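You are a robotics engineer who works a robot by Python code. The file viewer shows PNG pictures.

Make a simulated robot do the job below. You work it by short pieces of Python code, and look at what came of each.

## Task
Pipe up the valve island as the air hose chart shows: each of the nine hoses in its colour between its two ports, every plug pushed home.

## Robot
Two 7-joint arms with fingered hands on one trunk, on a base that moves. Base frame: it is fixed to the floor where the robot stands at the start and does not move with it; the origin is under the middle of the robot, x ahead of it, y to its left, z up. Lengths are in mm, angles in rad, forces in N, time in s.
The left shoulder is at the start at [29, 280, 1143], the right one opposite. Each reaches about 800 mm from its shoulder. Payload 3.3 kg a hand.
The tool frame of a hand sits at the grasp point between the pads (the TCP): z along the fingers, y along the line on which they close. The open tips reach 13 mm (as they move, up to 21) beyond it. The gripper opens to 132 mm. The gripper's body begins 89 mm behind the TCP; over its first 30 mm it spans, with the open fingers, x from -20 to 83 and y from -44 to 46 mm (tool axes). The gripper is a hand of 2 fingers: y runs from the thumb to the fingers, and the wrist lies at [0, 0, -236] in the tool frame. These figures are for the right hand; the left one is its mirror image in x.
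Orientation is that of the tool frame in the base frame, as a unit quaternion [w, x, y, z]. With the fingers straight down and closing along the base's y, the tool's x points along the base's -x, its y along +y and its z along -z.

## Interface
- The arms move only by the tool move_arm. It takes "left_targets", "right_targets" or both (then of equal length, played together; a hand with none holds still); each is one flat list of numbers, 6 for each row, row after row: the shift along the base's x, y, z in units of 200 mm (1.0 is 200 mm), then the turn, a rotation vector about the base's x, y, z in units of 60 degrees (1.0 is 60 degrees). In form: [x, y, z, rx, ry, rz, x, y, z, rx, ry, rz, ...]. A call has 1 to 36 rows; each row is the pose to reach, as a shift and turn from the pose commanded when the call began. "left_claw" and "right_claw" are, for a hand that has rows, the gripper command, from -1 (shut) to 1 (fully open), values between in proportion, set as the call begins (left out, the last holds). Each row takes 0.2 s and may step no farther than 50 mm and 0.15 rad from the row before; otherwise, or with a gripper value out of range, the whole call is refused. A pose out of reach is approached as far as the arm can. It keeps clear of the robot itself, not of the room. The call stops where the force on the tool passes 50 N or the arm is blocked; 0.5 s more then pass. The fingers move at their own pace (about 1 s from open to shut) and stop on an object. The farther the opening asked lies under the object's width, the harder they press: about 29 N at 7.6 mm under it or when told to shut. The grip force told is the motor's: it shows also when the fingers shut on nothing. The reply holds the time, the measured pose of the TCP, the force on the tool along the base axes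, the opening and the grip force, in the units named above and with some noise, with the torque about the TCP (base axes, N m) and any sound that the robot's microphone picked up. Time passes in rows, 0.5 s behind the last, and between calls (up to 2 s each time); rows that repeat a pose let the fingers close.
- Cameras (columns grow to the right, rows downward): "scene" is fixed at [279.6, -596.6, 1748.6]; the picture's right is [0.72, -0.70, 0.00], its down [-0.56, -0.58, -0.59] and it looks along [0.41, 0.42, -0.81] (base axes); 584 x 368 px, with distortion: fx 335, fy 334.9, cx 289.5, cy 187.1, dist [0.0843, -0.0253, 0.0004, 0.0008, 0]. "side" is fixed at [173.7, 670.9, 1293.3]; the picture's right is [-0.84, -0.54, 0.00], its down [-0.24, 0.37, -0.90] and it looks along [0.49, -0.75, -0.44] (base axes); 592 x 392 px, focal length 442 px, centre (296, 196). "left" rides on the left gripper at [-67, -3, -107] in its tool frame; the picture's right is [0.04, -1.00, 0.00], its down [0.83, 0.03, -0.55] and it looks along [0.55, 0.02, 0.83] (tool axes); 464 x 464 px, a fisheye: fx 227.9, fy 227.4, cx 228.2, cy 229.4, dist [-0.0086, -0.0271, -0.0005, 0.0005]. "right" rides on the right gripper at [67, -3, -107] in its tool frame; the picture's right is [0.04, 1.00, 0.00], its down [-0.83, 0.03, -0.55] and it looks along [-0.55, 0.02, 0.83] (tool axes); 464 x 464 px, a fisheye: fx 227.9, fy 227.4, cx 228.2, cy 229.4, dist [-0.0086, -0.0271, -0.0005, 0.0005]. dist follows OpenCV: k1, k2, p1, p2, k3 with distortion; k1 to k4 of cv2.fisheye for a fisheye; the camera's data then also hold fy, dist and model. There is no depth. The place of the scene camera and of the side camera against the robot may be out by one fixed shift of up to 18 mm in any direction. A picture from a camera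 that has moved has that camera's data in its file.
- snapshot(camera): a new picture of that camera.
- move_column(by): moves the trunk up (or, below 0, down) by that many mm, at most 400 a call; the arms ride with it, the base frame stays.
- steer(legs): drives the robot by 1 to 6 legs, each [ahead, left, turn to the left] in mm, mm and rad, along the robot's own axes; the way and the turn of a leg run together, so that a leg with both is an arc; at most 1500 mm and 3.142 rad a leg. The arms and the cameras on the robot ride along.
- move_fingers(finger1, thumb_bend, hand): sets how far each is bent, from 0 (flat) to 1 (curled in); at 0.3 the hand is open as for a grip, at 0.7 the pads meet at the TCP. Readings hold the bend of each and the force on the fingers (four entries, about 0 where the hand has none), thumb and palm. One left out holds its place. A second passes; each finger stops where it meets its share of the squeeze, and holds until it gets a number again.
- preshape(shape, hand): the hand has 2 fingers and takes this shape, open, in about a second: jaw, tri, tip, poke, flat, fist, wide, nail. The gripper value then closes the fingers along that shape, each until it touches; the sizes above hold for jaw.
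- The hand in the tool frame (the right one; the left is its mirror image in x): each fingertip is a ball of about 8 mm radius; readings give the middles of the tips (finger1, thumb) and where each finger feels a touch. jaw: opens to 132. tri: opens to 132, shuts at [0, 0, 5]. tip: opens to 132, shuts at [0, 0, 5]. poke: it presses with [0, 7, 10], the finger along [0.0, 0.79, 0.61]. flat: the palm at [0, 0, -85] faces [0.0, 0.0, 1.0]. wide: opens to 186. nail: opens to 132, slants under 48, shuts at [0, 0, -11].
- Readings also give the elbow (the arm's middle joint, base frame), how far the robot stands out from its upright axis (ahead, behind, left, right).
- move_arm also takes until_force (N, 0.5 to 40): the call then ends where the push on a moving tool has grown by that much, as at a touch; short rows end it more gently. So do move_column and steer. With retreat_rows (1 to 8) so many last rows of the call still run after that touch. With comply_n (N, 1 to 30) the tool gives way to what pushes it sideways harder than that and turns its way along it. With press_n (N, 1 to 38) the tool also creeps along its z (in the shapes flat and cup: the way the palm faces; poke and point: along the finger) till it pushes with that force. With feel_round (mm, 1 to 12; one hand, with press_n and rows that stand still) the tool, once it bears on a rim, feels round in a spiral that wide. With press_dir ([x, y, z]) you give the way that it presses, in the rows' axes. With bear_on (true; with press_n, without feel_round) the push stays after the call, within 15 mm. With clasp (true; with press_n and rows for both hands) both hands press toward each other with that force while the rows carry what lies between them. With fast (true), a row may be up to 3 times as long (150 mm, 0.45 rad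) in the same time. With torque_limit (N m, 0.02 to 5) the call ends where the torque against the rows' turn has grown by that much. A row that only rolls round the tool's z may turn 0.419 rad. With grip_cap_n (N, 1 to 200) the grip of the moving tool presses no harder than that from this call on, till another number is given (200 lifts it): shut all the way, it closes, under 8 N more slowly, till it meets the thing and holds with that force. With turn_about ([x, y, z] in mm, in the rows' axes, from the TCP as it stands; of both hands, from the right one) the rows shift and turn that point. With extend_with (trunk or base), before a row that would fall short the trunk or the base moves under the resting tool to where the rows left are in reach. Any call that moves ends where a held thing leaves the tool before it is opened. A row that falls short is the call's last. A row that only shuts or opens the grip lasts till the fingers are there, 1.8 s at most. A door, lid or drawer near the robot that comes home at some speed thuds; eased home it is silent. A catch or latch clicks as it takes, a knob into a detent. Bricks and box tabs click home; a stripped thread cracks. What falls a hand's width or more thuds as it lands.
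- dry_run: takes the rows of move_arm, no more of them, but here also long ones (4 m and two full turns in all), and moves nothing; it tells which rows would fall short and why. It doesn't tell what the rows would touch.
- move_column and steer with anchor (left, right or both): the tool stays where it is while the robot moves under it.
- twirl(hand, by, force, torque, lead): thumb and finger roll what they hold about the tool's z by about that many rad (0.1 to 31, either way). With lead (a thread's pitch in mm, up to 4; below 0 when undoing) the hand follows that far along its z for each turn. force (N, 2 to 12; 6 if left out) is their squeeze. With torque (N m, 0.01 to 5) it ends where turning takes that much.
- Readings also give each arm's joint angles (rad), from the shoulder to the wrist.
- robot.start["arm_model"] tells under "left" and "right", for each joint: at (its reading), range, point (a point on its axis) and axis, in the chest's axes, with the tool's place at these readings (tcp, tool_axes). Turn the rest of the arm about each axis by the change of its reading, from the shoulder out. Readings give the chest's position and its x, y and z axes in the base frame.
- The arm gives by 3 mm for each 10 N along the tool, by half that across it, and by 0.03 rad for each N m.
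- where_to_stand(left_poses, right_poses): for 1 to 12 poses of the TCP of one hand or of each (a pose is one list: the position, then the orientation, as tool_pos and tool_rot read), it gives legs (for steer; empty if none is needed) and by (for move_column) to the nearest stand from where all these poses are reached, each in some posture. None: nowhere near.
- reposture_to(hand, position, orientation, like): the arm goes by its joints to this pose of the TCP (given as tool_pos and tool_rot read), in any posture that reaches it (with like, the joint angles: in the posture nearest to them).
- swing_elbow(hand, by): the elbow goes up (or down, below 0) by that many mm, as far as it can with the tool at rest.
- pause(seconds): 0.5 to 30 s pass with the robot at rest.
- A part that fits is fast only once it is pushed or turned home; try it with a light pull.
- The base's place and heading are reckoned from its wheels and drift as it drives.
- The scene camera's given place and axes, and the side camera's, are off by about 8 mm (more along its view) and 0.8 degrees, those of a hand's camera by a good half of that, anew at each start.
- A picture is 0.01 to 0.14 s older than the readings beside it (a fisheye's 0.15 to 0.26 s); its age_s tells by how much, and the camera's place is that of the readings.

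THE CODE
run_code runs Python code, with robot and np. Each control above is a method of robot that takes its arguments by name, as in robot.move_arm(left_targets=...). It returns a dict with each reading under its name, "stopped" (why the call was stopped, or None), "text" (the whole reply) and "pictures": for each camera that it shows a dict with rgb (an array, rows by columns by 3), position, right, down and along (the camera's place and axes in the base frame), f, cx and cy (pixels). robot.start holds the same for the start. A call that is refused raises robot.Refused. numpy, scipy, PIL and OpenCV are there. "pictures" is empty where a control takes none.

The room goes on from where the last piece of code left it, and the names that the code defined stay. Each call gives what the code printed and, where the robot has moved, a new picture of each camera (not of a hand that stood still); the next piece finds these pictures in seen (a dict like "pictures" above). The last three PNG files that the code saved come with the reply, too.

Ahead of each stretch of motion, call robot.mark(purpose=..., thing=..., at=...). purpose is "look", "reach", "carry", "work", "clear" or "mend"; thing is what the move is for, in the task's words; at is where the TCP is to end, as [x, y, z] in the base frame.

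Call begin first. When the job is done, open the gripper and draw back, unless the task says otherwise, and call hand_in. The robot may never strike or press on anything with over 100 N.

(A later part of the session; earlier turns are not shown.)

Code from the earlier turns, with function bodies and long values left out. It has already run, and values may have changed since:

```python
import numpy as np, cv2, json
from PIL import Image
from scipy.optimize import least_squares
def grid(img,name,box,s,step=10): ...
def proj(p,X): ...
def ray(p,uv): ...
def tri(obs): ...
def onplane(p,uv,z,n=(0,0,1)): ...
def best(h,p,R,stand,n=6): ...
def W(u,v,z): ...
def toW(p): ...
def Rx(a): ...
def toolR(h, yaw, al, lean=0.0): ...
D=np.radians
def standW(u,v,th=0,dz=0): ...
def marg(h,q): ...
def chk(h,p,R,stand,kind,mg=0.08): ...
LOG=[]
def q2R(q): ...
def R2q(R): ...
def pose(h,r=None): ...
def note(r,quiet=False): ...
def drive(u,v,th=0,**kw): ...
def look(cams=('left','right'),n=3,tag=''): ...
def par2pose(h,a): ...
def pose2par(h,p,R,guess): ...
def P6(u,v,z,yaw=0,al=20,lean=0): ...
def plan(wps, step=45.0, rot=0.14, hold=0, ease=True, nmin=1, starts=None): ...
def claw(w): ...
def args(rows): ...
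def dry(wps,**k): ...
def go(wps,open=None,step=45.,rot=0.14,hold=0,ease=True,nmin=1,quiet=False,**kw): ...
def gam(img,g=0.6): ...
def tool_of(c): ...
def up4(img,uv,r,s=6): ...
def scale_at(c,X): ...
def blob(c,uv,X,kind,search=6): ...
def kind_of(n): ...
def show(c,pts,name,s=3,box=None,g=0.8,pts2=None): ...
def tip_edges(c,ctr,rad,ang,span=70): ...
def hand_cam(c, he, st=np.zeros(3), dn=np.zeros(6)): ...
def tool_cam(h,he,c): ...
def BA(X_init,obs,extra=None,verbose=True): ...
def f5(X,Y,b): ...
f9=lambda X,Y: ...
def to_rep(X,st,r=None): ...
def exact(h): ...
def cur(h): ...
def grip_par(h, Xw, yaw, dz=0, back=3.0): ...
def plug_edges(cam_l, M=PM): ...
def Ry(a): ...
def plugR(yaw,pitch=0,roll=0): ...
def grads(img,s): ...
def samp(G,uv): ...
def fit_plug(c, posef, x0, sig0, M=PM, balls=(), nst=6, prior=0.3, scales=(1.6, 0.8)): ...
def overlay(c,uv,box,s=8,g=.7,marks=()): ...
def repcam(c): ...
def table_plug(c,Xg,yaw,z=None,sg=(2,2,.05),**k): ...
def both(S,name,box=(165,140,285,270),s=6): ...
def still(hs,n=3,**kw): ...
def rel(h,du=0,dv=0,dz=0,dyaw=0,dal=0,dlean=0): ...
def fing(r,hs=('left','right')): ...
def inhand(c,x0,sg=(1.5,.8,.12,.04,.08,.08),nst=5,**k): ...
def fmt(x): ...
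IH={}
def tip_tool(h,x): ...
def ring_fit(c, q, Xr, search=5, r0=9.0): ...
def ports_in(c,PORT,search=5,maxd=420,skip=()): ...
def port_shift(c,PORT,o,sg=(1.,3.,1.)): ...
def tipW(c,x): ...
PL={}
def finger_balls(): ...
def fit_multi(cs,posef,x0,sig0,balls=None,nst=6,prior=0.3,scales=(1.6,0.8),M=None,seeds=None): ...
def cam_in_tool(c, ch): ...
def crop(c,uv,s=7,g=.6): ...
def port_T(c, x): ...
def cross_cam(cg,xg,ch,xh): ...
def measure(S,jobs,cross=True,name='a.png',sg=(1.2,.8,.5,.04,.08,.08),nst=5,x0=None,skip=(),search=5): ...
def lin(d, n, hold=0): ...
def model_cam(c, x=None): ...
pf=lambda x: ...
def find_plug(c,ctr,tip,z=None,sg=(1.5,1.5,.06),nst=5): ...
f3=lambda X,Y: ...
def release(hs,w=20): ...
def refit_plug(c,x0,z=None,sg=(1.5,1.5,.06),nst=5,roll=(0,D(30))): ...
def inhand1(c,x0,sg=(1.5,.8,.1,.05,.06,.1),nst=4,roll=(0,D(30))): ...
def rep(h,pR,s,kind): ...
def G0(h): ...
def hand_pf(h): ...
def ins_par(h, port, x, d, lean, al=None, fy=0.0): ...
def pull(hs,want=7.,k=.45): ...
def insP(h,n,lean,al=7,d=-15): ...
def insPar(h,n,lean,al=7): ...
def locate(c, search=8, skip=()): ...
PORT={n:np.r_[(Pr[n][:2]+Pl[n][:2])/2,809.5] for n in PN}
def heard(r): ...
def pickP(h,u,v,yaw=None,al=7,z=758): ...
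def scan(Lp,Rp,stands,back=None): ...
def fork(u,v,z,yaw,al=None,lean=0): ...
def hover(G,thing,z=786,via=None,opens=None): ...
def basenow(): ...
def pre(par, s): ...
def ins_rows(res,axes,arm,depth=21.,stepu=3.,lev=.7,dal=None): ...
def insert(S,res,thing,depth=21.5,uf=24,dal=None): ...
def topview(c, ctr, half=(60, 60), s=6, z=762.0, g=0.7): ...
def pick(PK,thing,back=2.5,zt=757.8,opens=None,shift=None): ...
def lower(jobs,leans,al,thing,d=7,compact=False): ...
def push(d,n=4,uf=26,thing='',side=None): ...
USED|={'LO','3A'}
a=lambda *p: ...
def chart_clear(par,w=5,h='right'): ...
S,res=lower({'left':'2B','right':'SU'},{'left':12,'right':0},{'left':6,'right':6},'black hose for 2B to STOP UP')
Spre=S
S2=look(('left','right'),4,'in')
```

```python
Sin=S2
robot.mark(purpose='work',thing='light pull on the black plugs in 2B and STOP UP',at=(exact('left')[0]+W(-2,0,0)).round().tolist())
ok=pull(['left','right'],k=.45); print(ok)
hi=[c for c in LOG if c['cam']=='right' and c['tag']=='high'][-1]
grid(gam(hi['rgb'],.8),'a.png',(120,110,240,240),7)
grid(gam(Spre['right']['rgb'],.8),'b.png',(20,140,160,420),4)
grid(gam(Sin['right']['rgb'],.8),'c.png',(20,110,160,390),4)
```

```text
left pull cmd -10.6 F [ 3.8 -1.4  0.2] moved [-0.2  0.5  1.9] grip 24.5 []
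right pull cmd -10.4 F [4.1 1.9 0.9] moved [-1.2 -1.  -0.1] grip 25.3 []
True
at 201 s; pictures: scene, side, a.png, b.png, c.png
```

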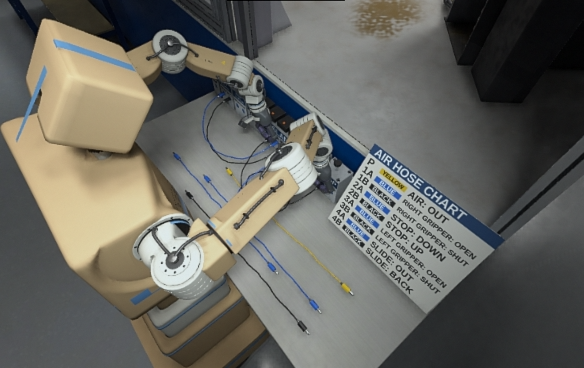

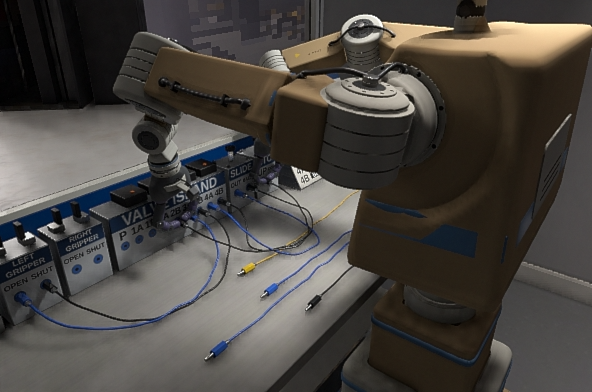

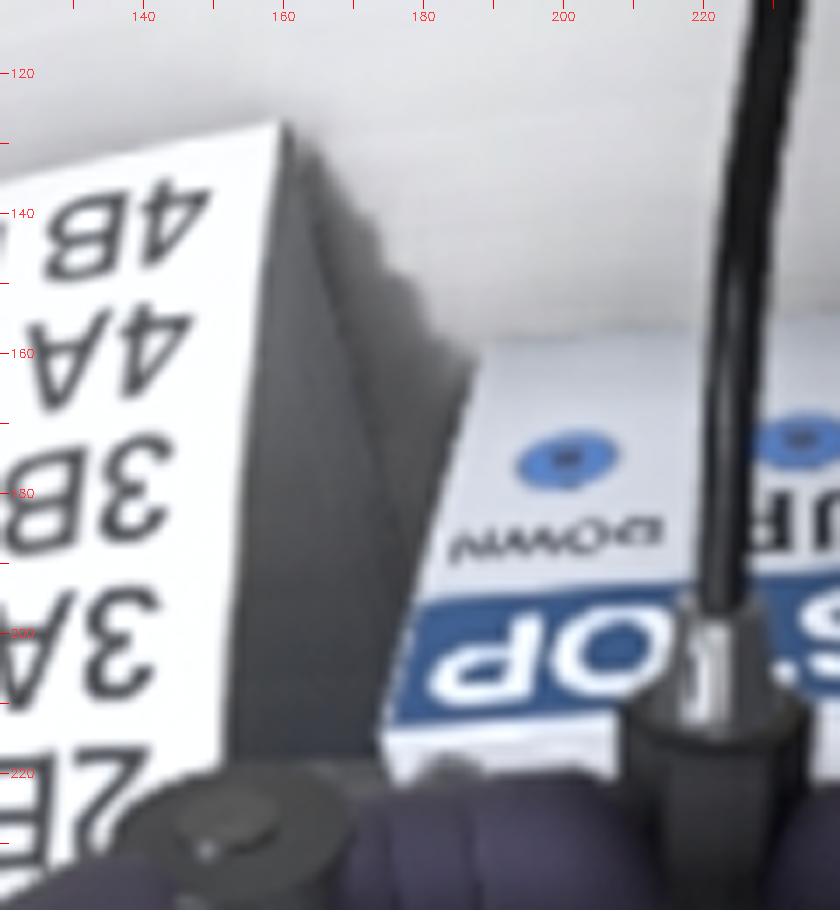

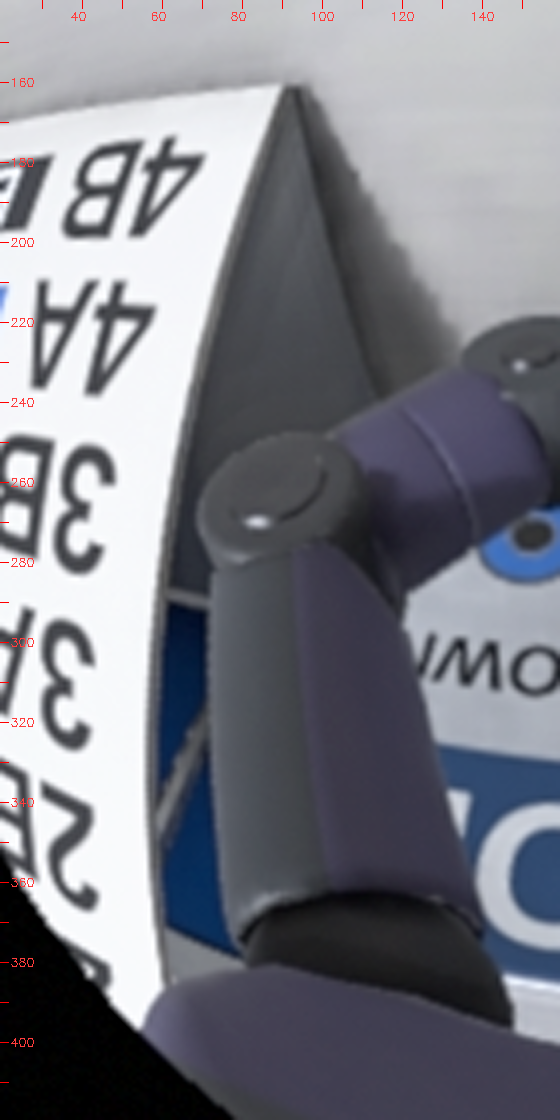

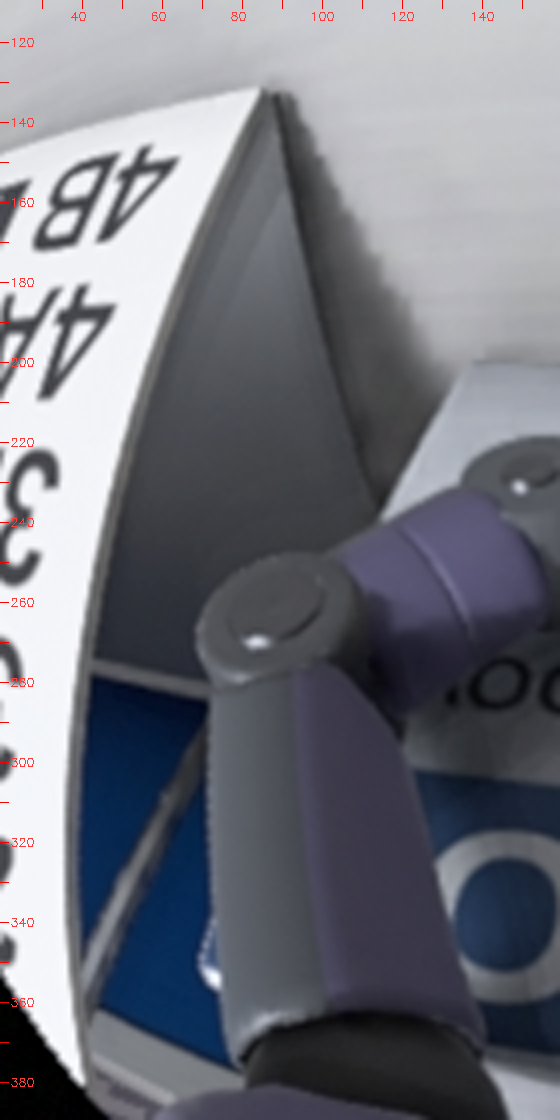

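```python
USED|={'2B','SU'}
obs=[(hi,[(159.8,126.8),(156,165),(153.3,190),(151.2,216)]),(Spre['right'],[(90.7,160.8),(77,200),(66.3,240),(59.5,280),(56,320),(57.3,360)]),(Sin['right'],[(85,131.5),(69,160),(53,200),(44,240),(38.5,280),(36,320),(38,360)])]
print('corner',toW(tri([(repcam(c),np.array([p[0]])) for c,p in obs])).round(1),[toW(onplane(repcam(c),np.array([p[0]]),763)[0]).round(1) for c,p in obs])
def resl(x):
    p0=W(x[0],x[1],763); e=W(np.sin(x[2]),0,np.cos(x[2])); out=[]
    for c,ps in obs:
        q=repcam(c); d=ray(q,np.array(ps,float))
        n=np.cross(e,p0-q['position']); n/=np.linalg.norm(n); out+=list(228*d@n); out+=list((proj(q,p0)[0]-ps[0]))
    return np.array(out)
s=least_squares(resl,[798,-214,.5]); print(s.x[:2],np.degrees(s.x[2]),np.abs(s.fun).max().round(2))
print('ports here',PL['right']['SD'].round(1),PL['right']['SU'].round(1))
CH=(s.x[0]-PL['right']['SD'][0],s.x[1]-PL['right']['SD'][1],s.x[2]); print('edge rel. SD',np.round(CH,2))
# finger joints from the picture: rear face centres
c=Sin['right']; q=cam_in_tool(c,c)
for px in [(91,263),(156.5,231.5),(289,233),(345.5,272)]:
    print(px,[onplane(q,np.array([px],float),x_,n=(1,0,0))[0].round(1) for x_ in (10,12)])
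for px in [(68.5,268),(72,300),(74.5,350),(135,230),(150,218.5),(110,262),(90,247.5)]:
    print('outline',px,[onplane(q,np.array([px],float),x_,n=(1,0,0))[0].round(1) for x_ in (11,)])
```

```text
corner [ 795.2 -213.9  763.3] [array([ 795. , -213.8,  763. ]), array([ 795.1, -213.7,  763. ]), array([ 795.6, -214.7,  763. ])]
[ 794.89 -214.29] 30.02419068848135 3.06
ports here [ 852.2 -161.4  808.7] [ 852.1 -119.1  808.7]
edge rel. SD [-57.29 -52.9    0.52]
(91, 263) [array([ 10. , -50.3, -45.4]), array([ 12. , -48.5, -47.4])]
(156.5, 231.5) [array([ 10. , -28.3, -22.2]), array([ 12. , -27.3, -25. ])]
(289, 233) [array([ 10. ,  30.3, -19.6]), array([ 12. ,  29.2, -22.5])]
(345.5, 272) [array([ 10. ,  48.4, -45.3]), array([ 12. ,  46.6, -47.3])]
outline (68.5, 268) [array([ 11. , -58.6, -50.8])]
outline (72, 300) [array([ 11. , -48.6, -65.2])]
outline (74.5, 350) [array([ 11. , -39.7, -82.6])]
outline (135, 230) [array([ 11. , -38. , -23.1])]
outline (150, 218.5) [array([ 11. , -33.8, -13.1])]
outline (110, 262) [array([ 11. , -41.3, -44.8])]
outline (90, 247.5) [array([ 11. , -54.7, -37.3])]
at 201 s; pictures: none, as the robot has not moved
```

```python
scan((571,179),(570,-397),[(190,-20,0),(200,-40,0),(210,-50,0),(215,-70,0),(200,-20,3),(220,-60,3)])
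S=look(['scene'],6,'chk')
Image.fromarray(topview(S['scene'],(640,-20),(220,470),1.5,g=.8)).save('a.png')
```

```text
(190, -20, 0) L  0.0 el1.63 j2  0.27 j5 -1.30 j7  2.92 | R  0.0 el1.74 j2  0.71 j5 -1.05 j7  2.56
(200, -40, 0) L  0.0 el1.71 j2  0.36 j5 -1.32 j7  2.92 | R  0.0 el1.80 j2  0.68 j5 -1.06 j7  2.64
(210, -50, 0) L  0.5 el1.76 j2  0.41 j5 -1.39 j7  2.92 | R  0.0 el1.86 j2  0.67 j5 -1.06 j7  2.70
(215, -70, 0) L  0.0 el1.82 j2  0.47 j5 -1.32 j7  2.92 | R  0.0 el1.89 j2  0.62 j5 -1.06 j7  2.78
(200, -20, 3) L  0.0 el1.61 j2  0.21 j5 -1.27 j7  2.91 | R  0.0 el1.86 j2  0.81 j5 -1.05 j7  2.60
(220, -60, 3) L  0.0 el1.77 j2  0.36 j5 -1.27 j7  2.92 | R  0.0 el1.98 j2  0.73 j5 -1.06 j7  2.79
at 201 s; pictures: a.png
```

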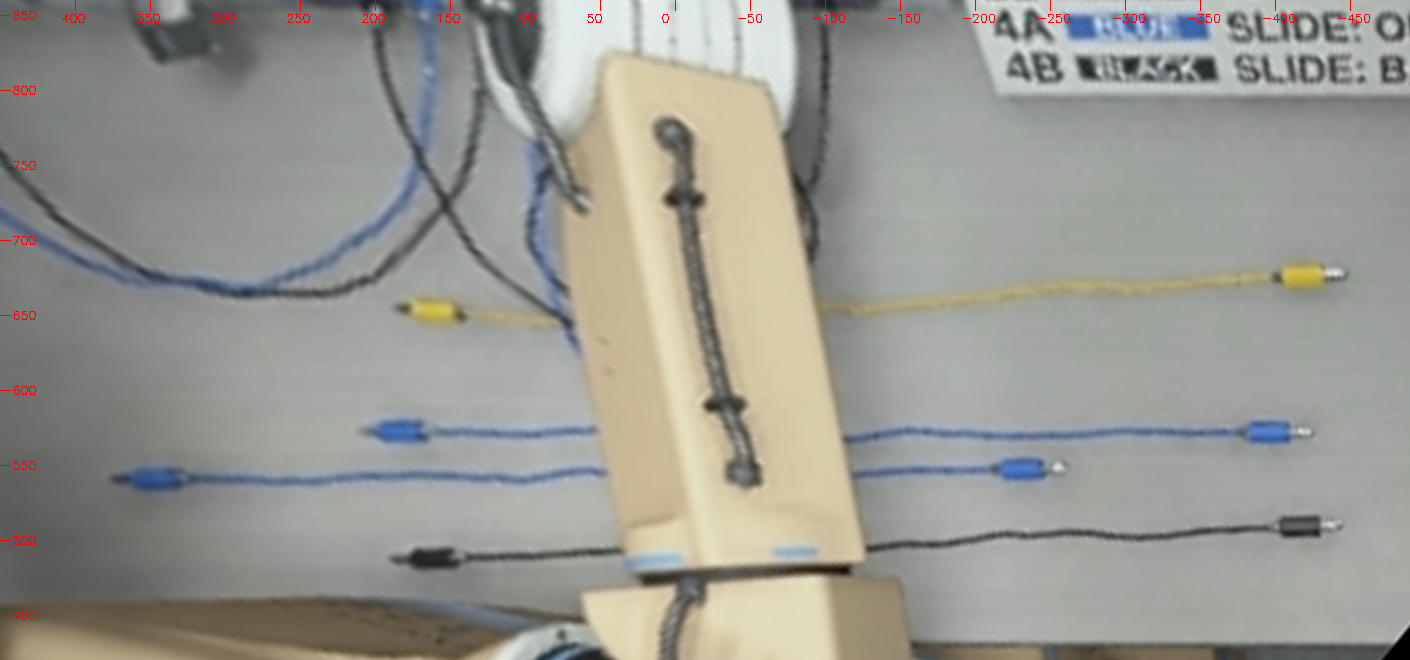

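```python
def leave(L,R,SS,thing,nxt,midL,midR,leans,w=17):
    hs=['left','right']; Lp=pre(L,SS); Rp=pre(R,SS); print(fmt(Lp),fmt(Rp))
    def mk():
        wp={}
        for h,mid,e,sg in (('left',midL,Lp,1),('right',midR,Rp,-1)):
            c=cur(h); s=np.sin(D(leans[h])); wp[h]=[c+[-8,22*s,22,0,0,0],c+[-35,50*s,60,D(5*sg),D(2),0],mid,e]
        return wp
    r=dry(mk())
    if 'short' in r['text']: return
    robot.mark(purpose='clear',thing=thing,at=W(*Lp[:3]).round().tolist())
    r=release(hs,w); print(r['stopped'],[(r[h+'_grip_width'],toW(r[h+'_contact_force']).round(1),r.get(h+'_touch')) for h in hs])
    r=go(mk())
    if r['stopped'] is None:
        robot.mark(purpose='reach',thing=nxt,at=W(*L[:3]).round().tolist())
        r=drive(SS[0],SS[1],D(SS[2]))
    print(basenow(),fmt(cur('left')),fmt(cur('right')))
leave(fork(571,177,840,88),fork(570,-391,840,-88),(195,-30,2),'black hose plugs in 2B and STOP UP','blue hose for 2A to STOP DOWN',P6(745,195,870,45,7,4),P6(735,-205,870,-45,7,0),{'left':12,'right':0})
```

```text
[687.3 212.4 840.   86.2   7.    0. ] [ 668.1 -357.9  840.   -89.8    7.     0. ]
14 rows: every row is in reach
left fingertips at the last pose, as now bent (base frame): [[710.0, 155.0, 850.0], [688.0, 158.0, 850.0]]
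right fingertips at the last pose, as now bent (base frame): [[645.0, -410.0, 851.0], [622.0, -408.0, 853.0]]
None [(16.5, array([-0.6, -0. , -0.3]), None), (17.6, array([-0.2,  0.3, -0.3]), None)]
t 207.1 stopped: None base [304.7, -8.2, -0.077] chest z 1142.8
  left W [687.8 211.9 839.5] F [0.4 0.  0.3] T [0.03, 0.01, -0.01] open 16.2 gf 0.0 q [ 1.91  0.28 -2.    1.81 -1.29  0.18  2.98]
  right W [ 667.1 -358.   838.7] F [1.4 0.3 1. ] T [0.02, 0.02, 0.03] open 17.9 gf 0.2 q [ 2.03  0.82 -2.19  1.97 -1.3   0.08  2.64]
  >> ["left joints allow a turn about the tool's z of: [6.109, 0.0]", "right joints allow a turn about the tool's z of: [0.349, -5.585]"]
t 208.9 stopped: None base [195.7, -43.4, -0.05] chest z 1142.1
  left W [571.1 179.2 837.8] F [ 0.1 -0.5 -0.4] T [0.01, 0.01, 0.02] open 16.2 gf 0.1 q [ 1.91  0.28 -2.    1.81 -1.29  0.17  2.98]
  right W [ 571.6 -390.8  838.9] F [0.4 0.2 0.4] T [0.01, -0.01, 0.0] open 17.9 gf 0.2 q [ 2.03  0.82 -2.19  1.97 -1.3   0.09  2.64]
[198.54 -27.62   0.03] [571.8 178.7 837.8  87.8   7.2  -0. ] [ 572.2 -391.6  839.9  -88.1    6.9    0. ]
at 209 s; pictures: scene, right, left, side
```

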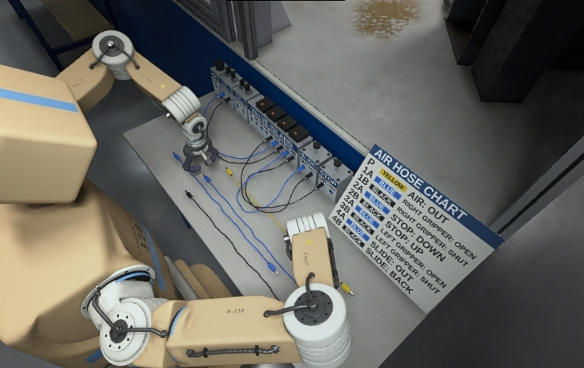

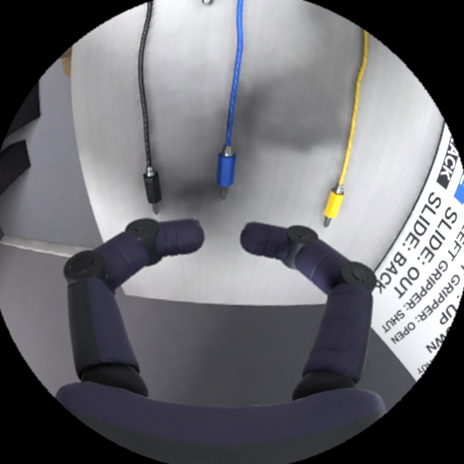

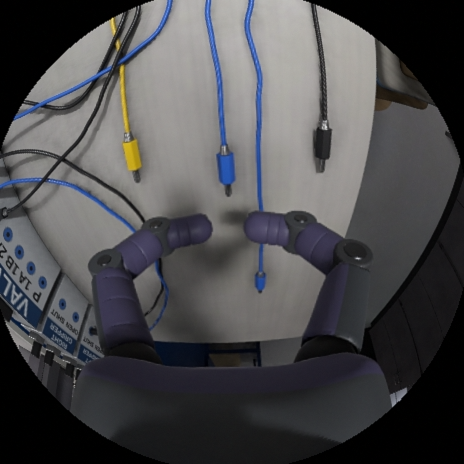

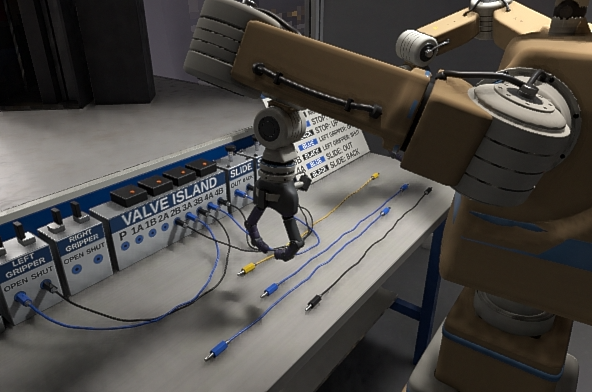

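```python
S=look(('left','right'),4,'hi'); PK={}
PK['left'],im=find_plug(S['left'],np.array([[226.,168]]),np.array([[228.,196]]))
PK['right'],im=find_plug(S['right'],np.array([[226.,169]]),np.array([[224.5,198]]))
G={'left':(PK['left'][0]+1,PK['left'][1],min(89,np.degrees(PK['left'][2]))),'right':(PK['right'][0],PK['right'][1]+4,np.degrees(PK['right'][2]))}; print(G)
S,PK=hover(G,'blue hose for 2A to STOP DOWN',opens={'left':20,'right':21})
Image.fromarray(np.hstack([topview(S[h],PK[h][:2],(55,50),5,z=766) for h in ('left','right')])).save('b.png')
```

```text
left plug [573.  180.9] yaw,roll [89.6  2.1] -80 [-80, -76] from [572.8 182. ] 88.7
right plug [ 573.6 -393.1] yaw,roll [-88.3  -0.9] -55 [-55, -54] from [ 574.1 -393.6] -88.4
{'left': (np.float64(573.9818590483119), np.float64(180.85730081869548), 89), 'right': (np.float64(573.5893260061804), np.float64(-389.08192663891634), np.float64(-88.34107168998842))}
3 rows: every row is in reach
left fingertips at the last pose, as now bent (base frame): [[601.0, 131.0, 796.0], [569.0, 134.0, 797.0]]
right fingertips at the last pose, as now bent (base frame): [[556.0, -433.0, 796.0], [522.0, -431.0, 796.0]]
t 210.2 stopped: None base [195.9, -43.3, -0.05] chest z 1142.1
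  left W [572.8 180.6 787.3] F [-0.6  1.   0.8] T [-0.01, 0.03, 0.0] open 18.6 gf 0.1 q [ 1.78  0.26 -2.05  1.74 -1.23  0.06  2.96]
  right W [ 572.3 -389.2  785.9] F [ 1.2  0.3 -0.7] T [0.01, 0.01, -0.02] open 20.1 gf 0.0 q [ 1.87  0.79 -2.21  1.9  -1.2  -0.03  2.62]
  >> ["left joints allow a turn about the tool's z of: [6.109, 0.0]", "right joints allow a turn about the tool's z of: [0.349, -5.585]"]
left plug [572.1 180.8] yaw,roll [89.8  1.2] -71 [-71, -69] from [574.  180.9] 89.0
right plug [ 571.3 -394.1] yaw,roll [-90.3  -2.8] -47 [-47, -45] from [ 573.6 -389.1] -88.3
at 210 s; pictures: scene, right, left, side, a.png, b.png
```

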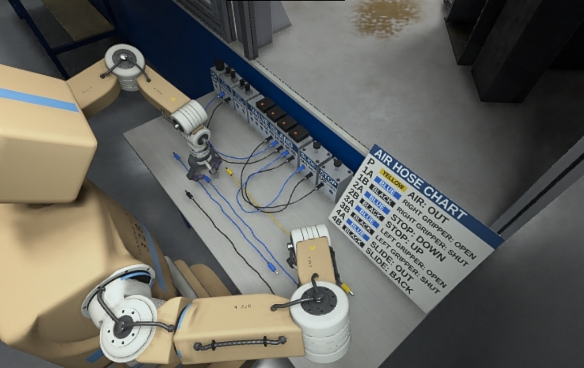

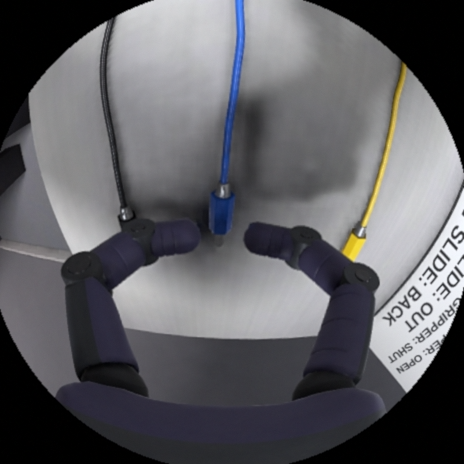

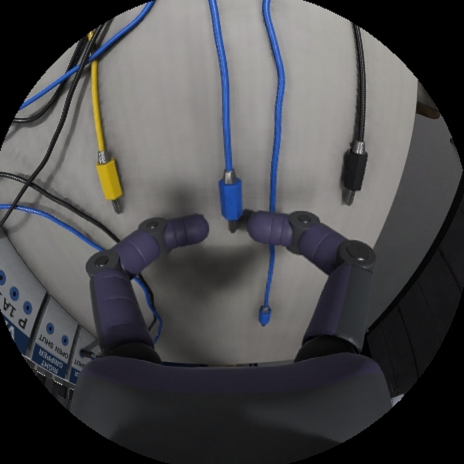

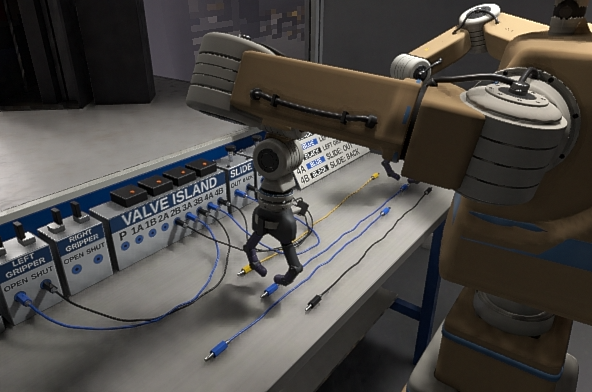

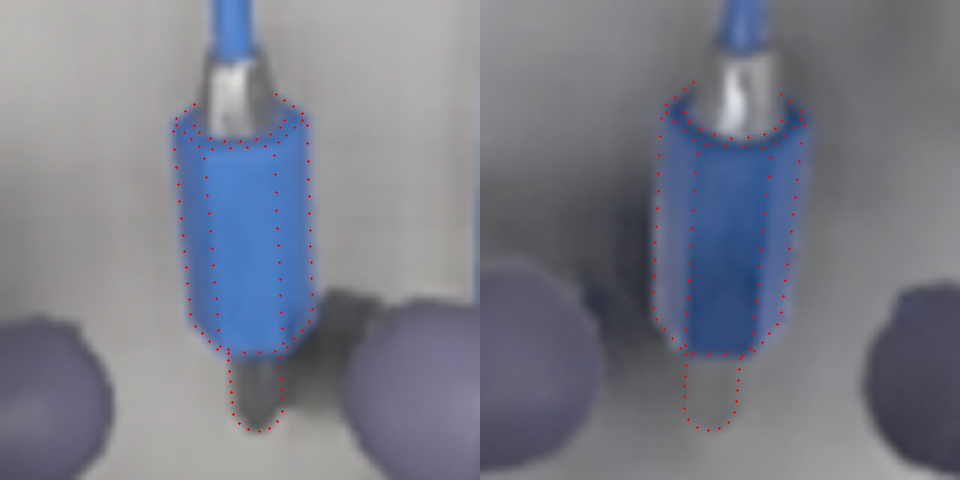

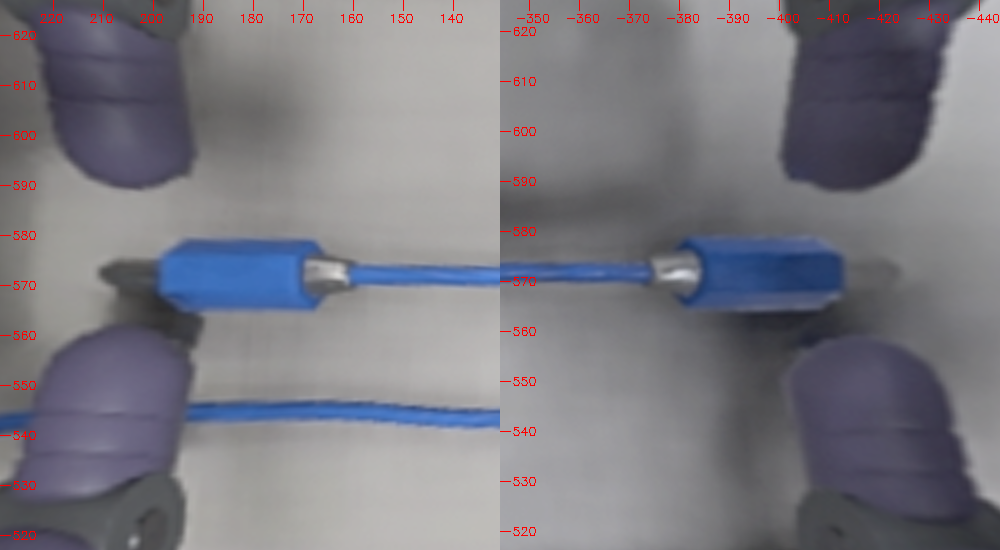

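```python
def pick(PK,thing,back=2.5,zt=757.8,opens=None,shift=None):
    wp={}; bk=back if isinstance(back,dict) else {h:back for h in PK}
    for h,x in PK.items():
        d=np.array([np.cos(x[2]),np.sin(x[2])]); p=x[:2]-bk[h]*d; y=np.degrees(x[2])
        if shift is None: wp[h]=[fork(p[0],p[1],zt+8,y),fork(p[0],p[1],zt,y)]
        else:
            n=np.array([d[1],-d[0]]); n*=np.sign(n[0]); s=shift.get(h,0.)
            wp[h]=[fork(*(p+n*s*k),z,y) for k,z in ((.13,zt+12),(.25,zt+5.2),(.9,zt+4),(1.,zt))]
    h0=list(PK)[0]; robot.mark(purpose='reach',thing=thing,at=W(*wp[h0][-1][:3]).round().tolist())
    r=go(wp,step=9 if shift is None else 5.5,rot=.1,quiet=True,open=opens); print('down',r['stopped'])
    for h in PK: print(' ',h,fmt(cur(h)),toW(r[h+'_contact_force']).round(1),r.get(h+'_touch'))
    r=still(list(PK),4,**{h+'_claw':-1 for h in PK},grip_cap_n=5,press_n=3,press_dir=[0,0,-1]); fing(r,list(PK))
    S=look(list(PK),3,'shut'); ims=[]
    for h in PK:
        z=cur(h)[2]; IH[h],im=inhand1(S[h],[bk[h]-.5,0,6.5,0,0],sg=(1.5,.8,1.2,.05,.06,.1)); ims.append(im); print('   tcp z',round(z,1))
    Image.fromarray(np.hstack(ims)).save('a.png'); return S
PK['left'][2]=D(89.5)
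S=pick(PK,'blue hose for 2A to STOP DOWN',back={'left':3,'right':8.3})
```

```text
down None
  left [572.1 179.6 759.3  89.2   7.    0.1] [-1.5 -0.2  2.1] None
  right [ 572.  -386.9  757.4  -90.3    7.1   -0.1] [0.6 0.4 1.3] [[5.2, 13.1, -3.2], [5.4, -12.4, -3.3]]
t 214.1 stopped: None base [195.9, -43.3, -0.05] chest z 1142.1
  left W [571.4 177.8 757.2] F [0.3 0.  2.6] T [0.02, 0.02, 0.05] open 9.6 gf 4.8 q [ 1.71  0.25 -2.08  1.69 -1.2   0.01  2.95]
  right W [ 571.7 -388.4  756.7] F [0.8 0.2 1.7] T [0.02, -0.02, 0.01] open 11.5 gf 5.1 q [ 1.76  0.78 -2.17  1.85 -1.18 -0.09  2.64]
  >> ["left joints allow a turn about the tool's z of: [6.109, -0.175]", "right joints allow a turn about the tool's z of: [0.349, -5.76]"]
  left ff [4.6, 0.0, 0.0, 0.1, 3.9, 0.1] tips [[-0.1, 12.5, -10.5], [0.0, -14.7, -12.5]] touch [[-0.1, 6.1, -9.6], [0.0, -7.7, -9.2]] meanF [-0.3  0.   2. ]
  right ff [4.4, 0.1, 0.0, 0.0, 4.1, 0.0] tips [[0.0, 13.2, -11.6], [0.3, -14.1, -12.2]] touch [[1.6, 6.6, -9.1], [0.7, -8.3, -8.7]] meanF [0.1 0.3 2.2]
left inhand [ 3.6  0.8  7.   0.6 -6.  -0.5] [-43, -30]
   tcp z 759.3
right inhand [ 9.3 -0.3  8.   0.3 -5.  -1. ] [-30, -24]
   tcp z 756.2
at 214 s; pictures: scene, right, left, side, a.png
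```

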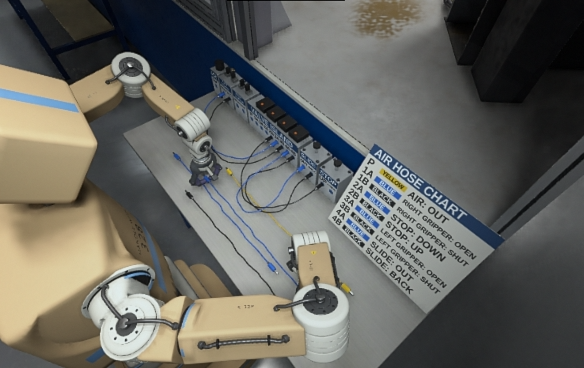

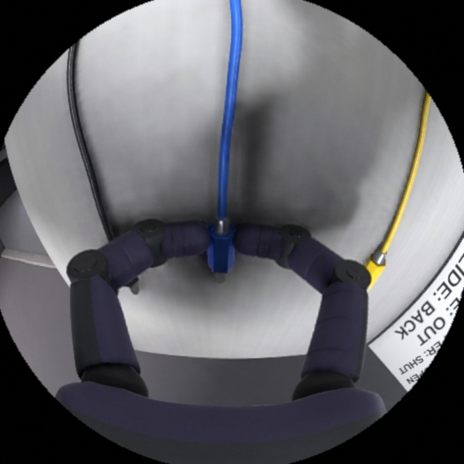

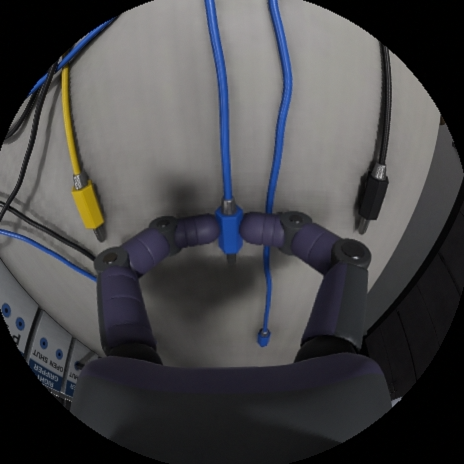

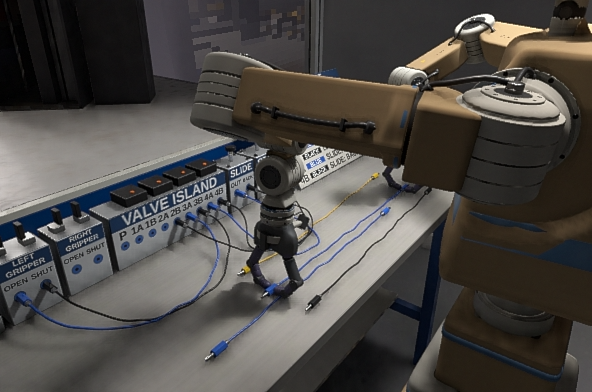

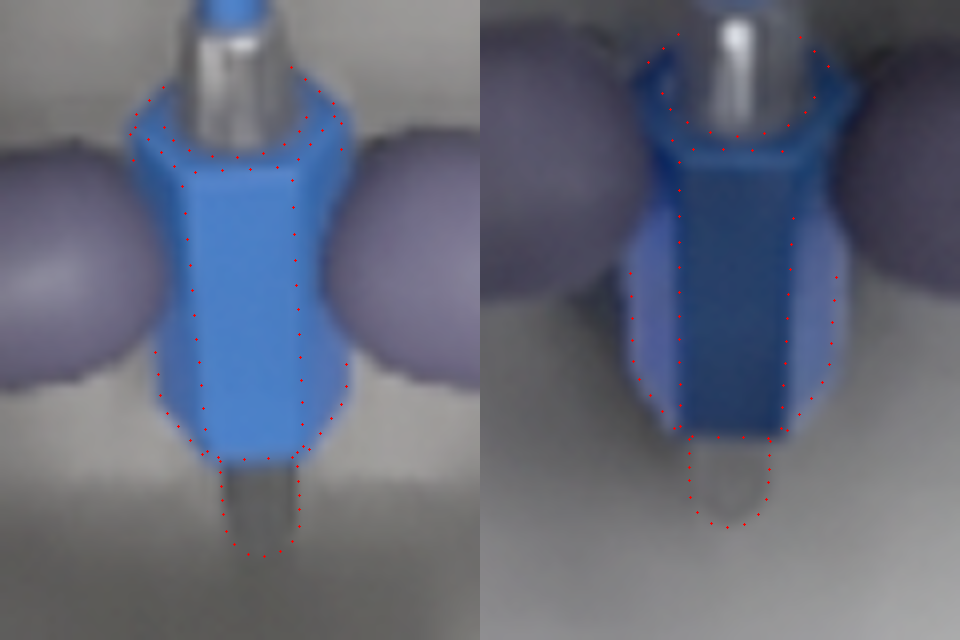

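```python
robot.mark(purpose='carry',thing='blue hose for 2A to STOP DOWN',at=W(570,176,785).round().tolist())
l=cur('left'); r_=cur('right')
wp={'left':[l+[0,0,8,0,0,0],l+[0,0,16,0,0,0],l+[0,-1,24,D(-1),0,0]],'right':[r_+[0,0,8,0,0,0],r_+[0,0,16,0,0,0],r_+[0,1,24,D(1),0,0]]}
r=go(wp,step=8,open={'left':0,'right':0},grip_cap_n=25,hold=3); fing(r)
S=look(['left','right'],3,'lift'); ims=[]
for h in ('left','right'):
    IH[h],im=inhand1(S[h],[IH[h][0]-.7,0,5.4,0,-.03],sg=(1.5,.8,.6,.05,.06,.1),roll=(0,)); ims.append(im)
Image.fromarray(np.hstack(ims)).save('a.png')
```

```text
t 216.2 stopped: None base [195.9, -43.3, -0.05] chest z 1142.1
  left W [571.9 177.1 780.1] F [ 0.2 -1.7 -0.2] T [0.02, -0.01, 0.0] open 9.2 gf 5.6 q [ 1.76  0.26 -2.04  1.73 -1.24  0.05  2.96]
  right W [ 571.7 -385.8  779.6] F [-0.4  0.5 -0.1] T [0.0, 0.03, 0.01] open 5.4 gf 25.0 q [ 1.82  0.8  -2.15  1.89 -1.23 -0.06  2.65]
  >> ["left joints allow a turn about the tool's z of: [6.109, 0.0]", "right joints allow a turn about the tool's z of: [0.349, -5.76]"]
  left ff [3.7, 0.0, 0.1, 0.1, 3.6, 0.1] tips [[-0.1, 12.5, -10.5], [0.0, -14.7, -12.5]] touch [[-0.3, 5.4, -9.2], [0.3, -8.1, -8.0]] meanF [-0.1 -0.  -0.1]
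  right ff [20.1, 0.0, 0.0, 0.0, 19.4, 0.1] tips [[-0.3, 10.7, -11.5], [-0.4, -12.2, -12.5]] touch [[-0.4, 6.7, -6.8], [-0.7, -5.8, -6.7]] meanF [-0.   0.3 -0.3]
left inhand [ 4.   0.8  5.8  1.  -4.3 -2.2] [-36]
right inhand [ 8.9  0.1  5.5 -1.  -4.9 -1.4] [-42]
at 216 s; pictures: scene, right, left, side, a.png
```

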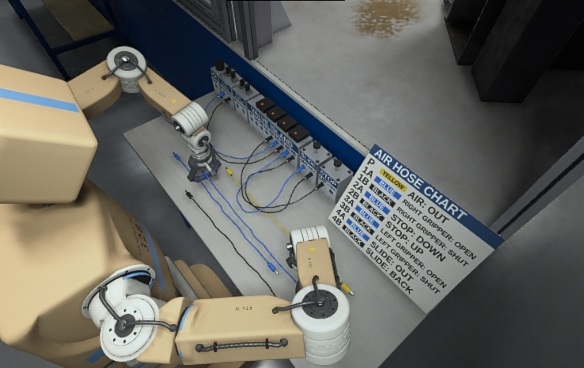

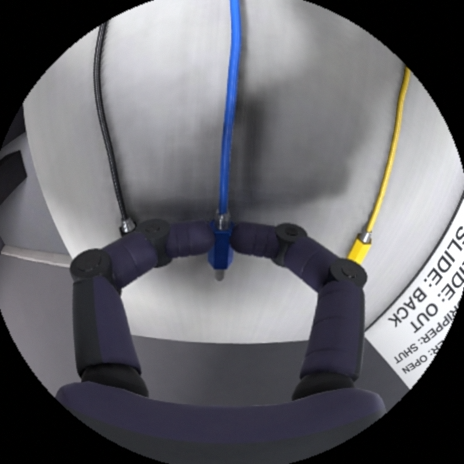

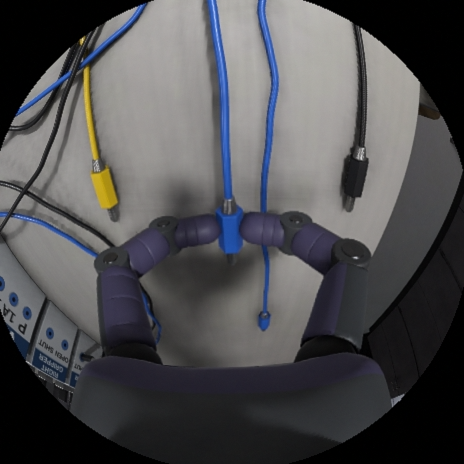

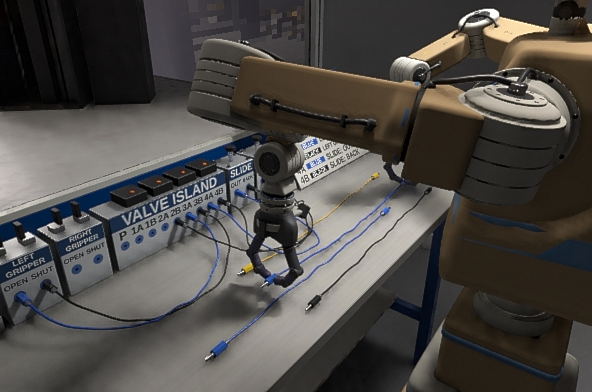

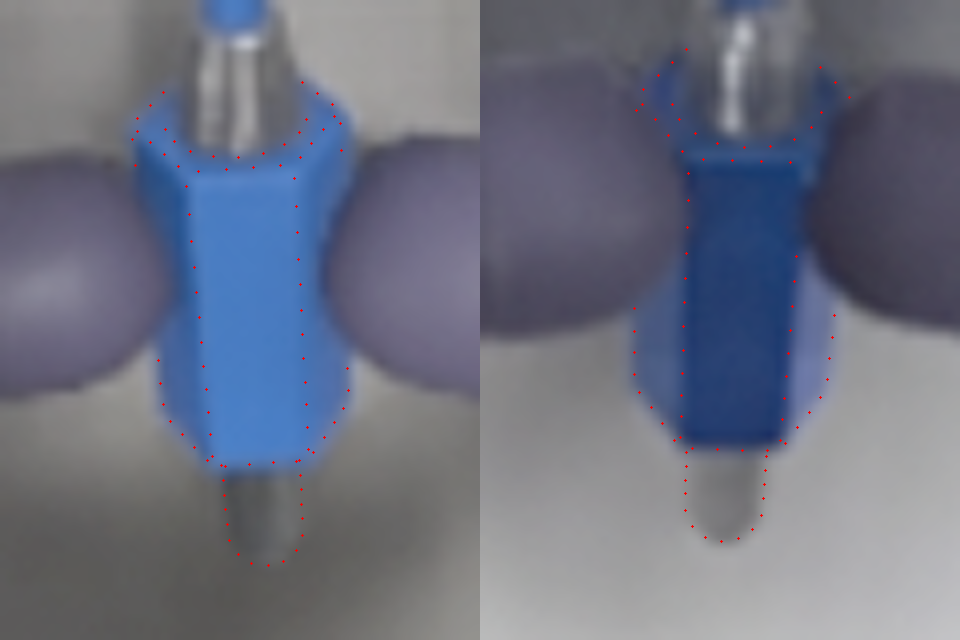

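```python
SS=(308,20,0)
L=pre(P6(785,208,950,10,14,6),SS); R=pre(P6(778,-158,950,-8,14,0),SS); print(fmt(L),fmt(R))
wp={'left':[P6(575,172,850,75,7),P6(612,165,915,42,9),L],'right':[P6(575,-375,850,-80,7),P6(612,-305,915,-48,9),R]}
r=dry(wp)
if 'short' not in r['text']:
    robot.mark(purpose='carry',thing='blue hose for 2A to STOP DOWN',at=W(785,208,950).round().tolist())
    r=go(wp,open={'left':0},grip_cap_n=25); fing(r)
    if r['stopped'] is None: r=drive(SS[0],SS[1],D(SS[2]))
    print(basenow(),fmt(cur('left')),fmt(cur('right')))
    S=look(['left','right'],3,'lift'); ims=[]
    for h in ('left','right'):
        IH[h],im=inhand1(S[h],[IH[h][0],0,5.4,0,-.03],sg=(1.5,.8,.6,.05,.06,.1),roll=(0,)); ims.append(im)
    Image.fromarray(np.hstack(ims)).save('a.png')
```

```text
[669.9 174.7 950.   11.7  14.    6. ] [ 673.9 -191.3  950.    -6.3   14.     0. ]
13 rows: every row is in reach
left fingertips at the last pose, as now bent (base frame): [[679.0, 108.0, 961.0], [675.0, 133.0, 959.0]]
right fingertips at the last pose, as now bent (base frame): [[656.0, -232.0, 960.0], [651.0, -255.0, 961.0]]
t 219.9 stopped: None base [195.9, -43.3, -0.05] chest z 1143.0
  left W [669.1 172.2 948.3] F [-0.3  0.6 -1.1] T [-0.01, 0.01, -0.03] open 7.9 gf 9.6 q [ 2.21  0.37 -2.1   1.72 -1.06  0.26  1.53]
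  right W [ 673.5 -190.3  948.8] F [ 0.1 -0.1 -0.2] T [-0.02, 0.01, -0.01] open 5.4 gf 24.6 q [ 2.21  0.26 -2.09  1.67 -1.15  0.29  1.53]
  >> ["left joints allow a turn about the tool's z of: [4.712, -1.571]", "right joints allow a turn about the tool's z of: [1.571, -4.712]"]
  left ff [5.4, 0.0, 0.1, 0.0, 5.5, 0.0] tips [[0.5, 11.4, -10.8], [-0.1, -13.3, -11.4]] touch [[-2.1, 4.8, -4.4], [-2.6, -7.7, -5.1]] meanF None
  right ff [22.0, 0.0, 0.0, 0.0, 21.1, 0.0] tips [[-0.3, 10.7, -11.5], [-0.4, -12.2, -12.5]] touch [[-1.0, 6.0, -6.4], [-0.6, -6.0, -7.1]] meanF None
t 222.1 stopped: None base [302.5, -5.9, -0.077] chest z 1144.0
  left W [783.3 205.3 947.7] F [ 0.2  0.2 -0.1] T [0.01, 0.0, 0.01] open 4.3 gf 25.3 q [ 2.21  0.37 -2.1   1.72 -1.06  0.27  1.53]
  right W [ 777.  -156.2  948.1] F [-0.1 -0.7 -0.5] T [0.01, 0.0, -0.01] open 5.3 gf 24.6 q [ 2.21  0.26 -2.09  1.68 -1.15  0.29  1.53]
[302.    18.29   0.  ] [782.8 204.8 948.9  10.1  13.9   6.3] [ 777.6 -156.4  950.5   -8.1   14.1   -0.2]
left inhand [ 2.3  0.9  5.1  0.5 -1.3  0.6] [-51]
right inhand [ 8.5 -0.1  5.6 -0.7  0.6 -3.4] [-66]
at 223 s; pictures: scene, right, left, side, a.png
```

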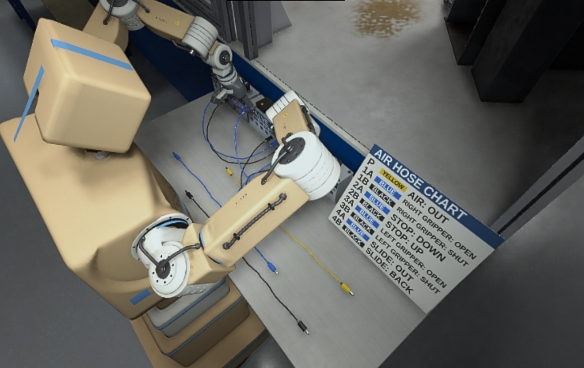

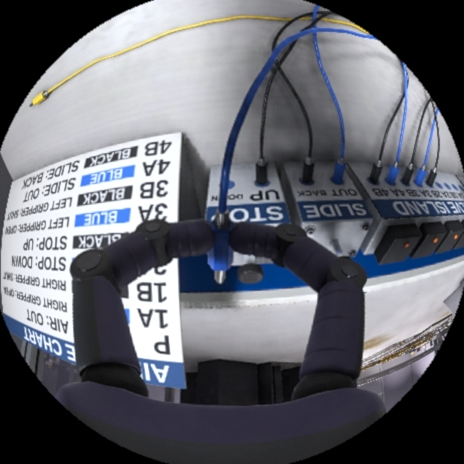

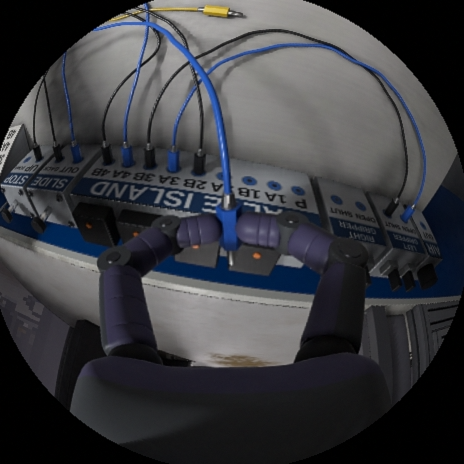

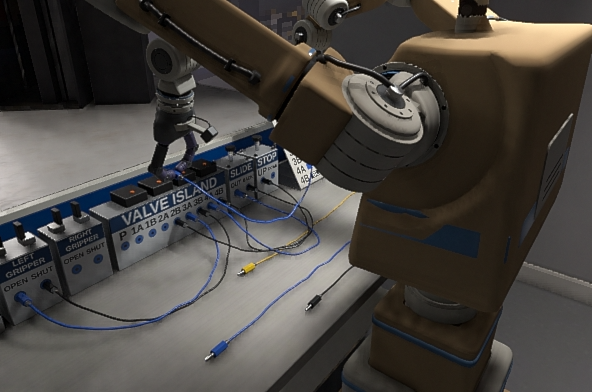

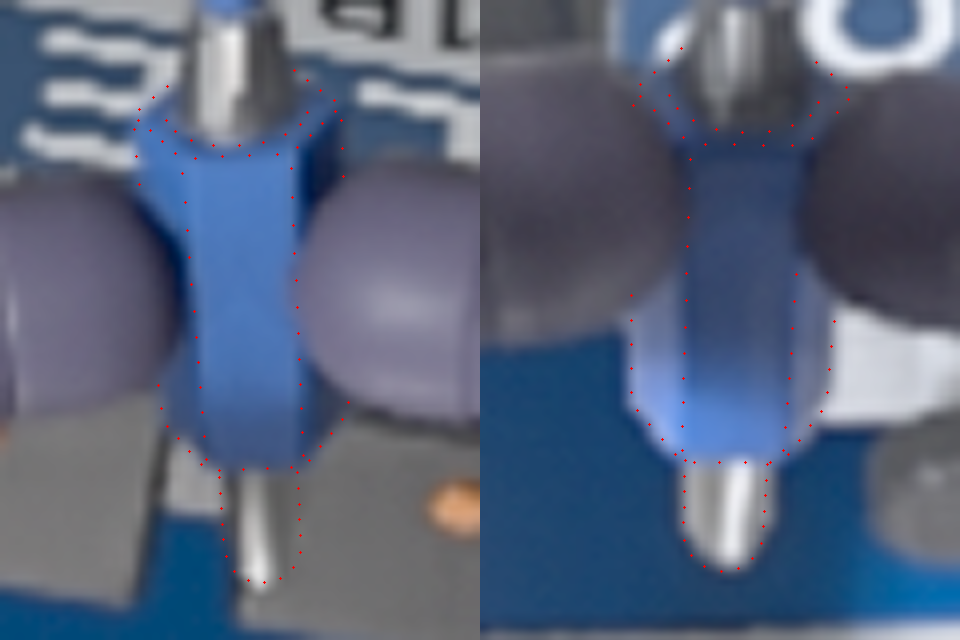

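```python
S=look(['left','right'],4,'high')
PLc={'left':locate(S['left'],skip=USED)}; print(PLc['left']['2A'].round(1),PLc['left']['SD'].round(1))
q=repcam(S['right']); 
print('chart corner',toW(onplane(q,np.array([[181.5,131.3]]),763)[0]).round(1))
uv=proj(q,np.array([W(*PORT['SD']),W(*PORT['SU']),W(794.9,-214.3,763)])); print(uv.round(1))
Image.fromarray(overlay(S['right'],[],(170,120,290,210),8,.8,marks=uv)).save('a.png')
```

```text
left shift [ 1.3 -1.9  0.3  0.  -0.  -0.4] ['RO', 'RS', 'P', '1A', '1B'] maxres 0.1
[852.8 195.1 809.8] [ 850.4 -163.8  809.5]
chart corner [ 797.  -214.9  763. ]
[[227.4 182.6]
 [262.4 180.3]
 [181.6 129.8]]
at 223 s; pictures: a.png
```

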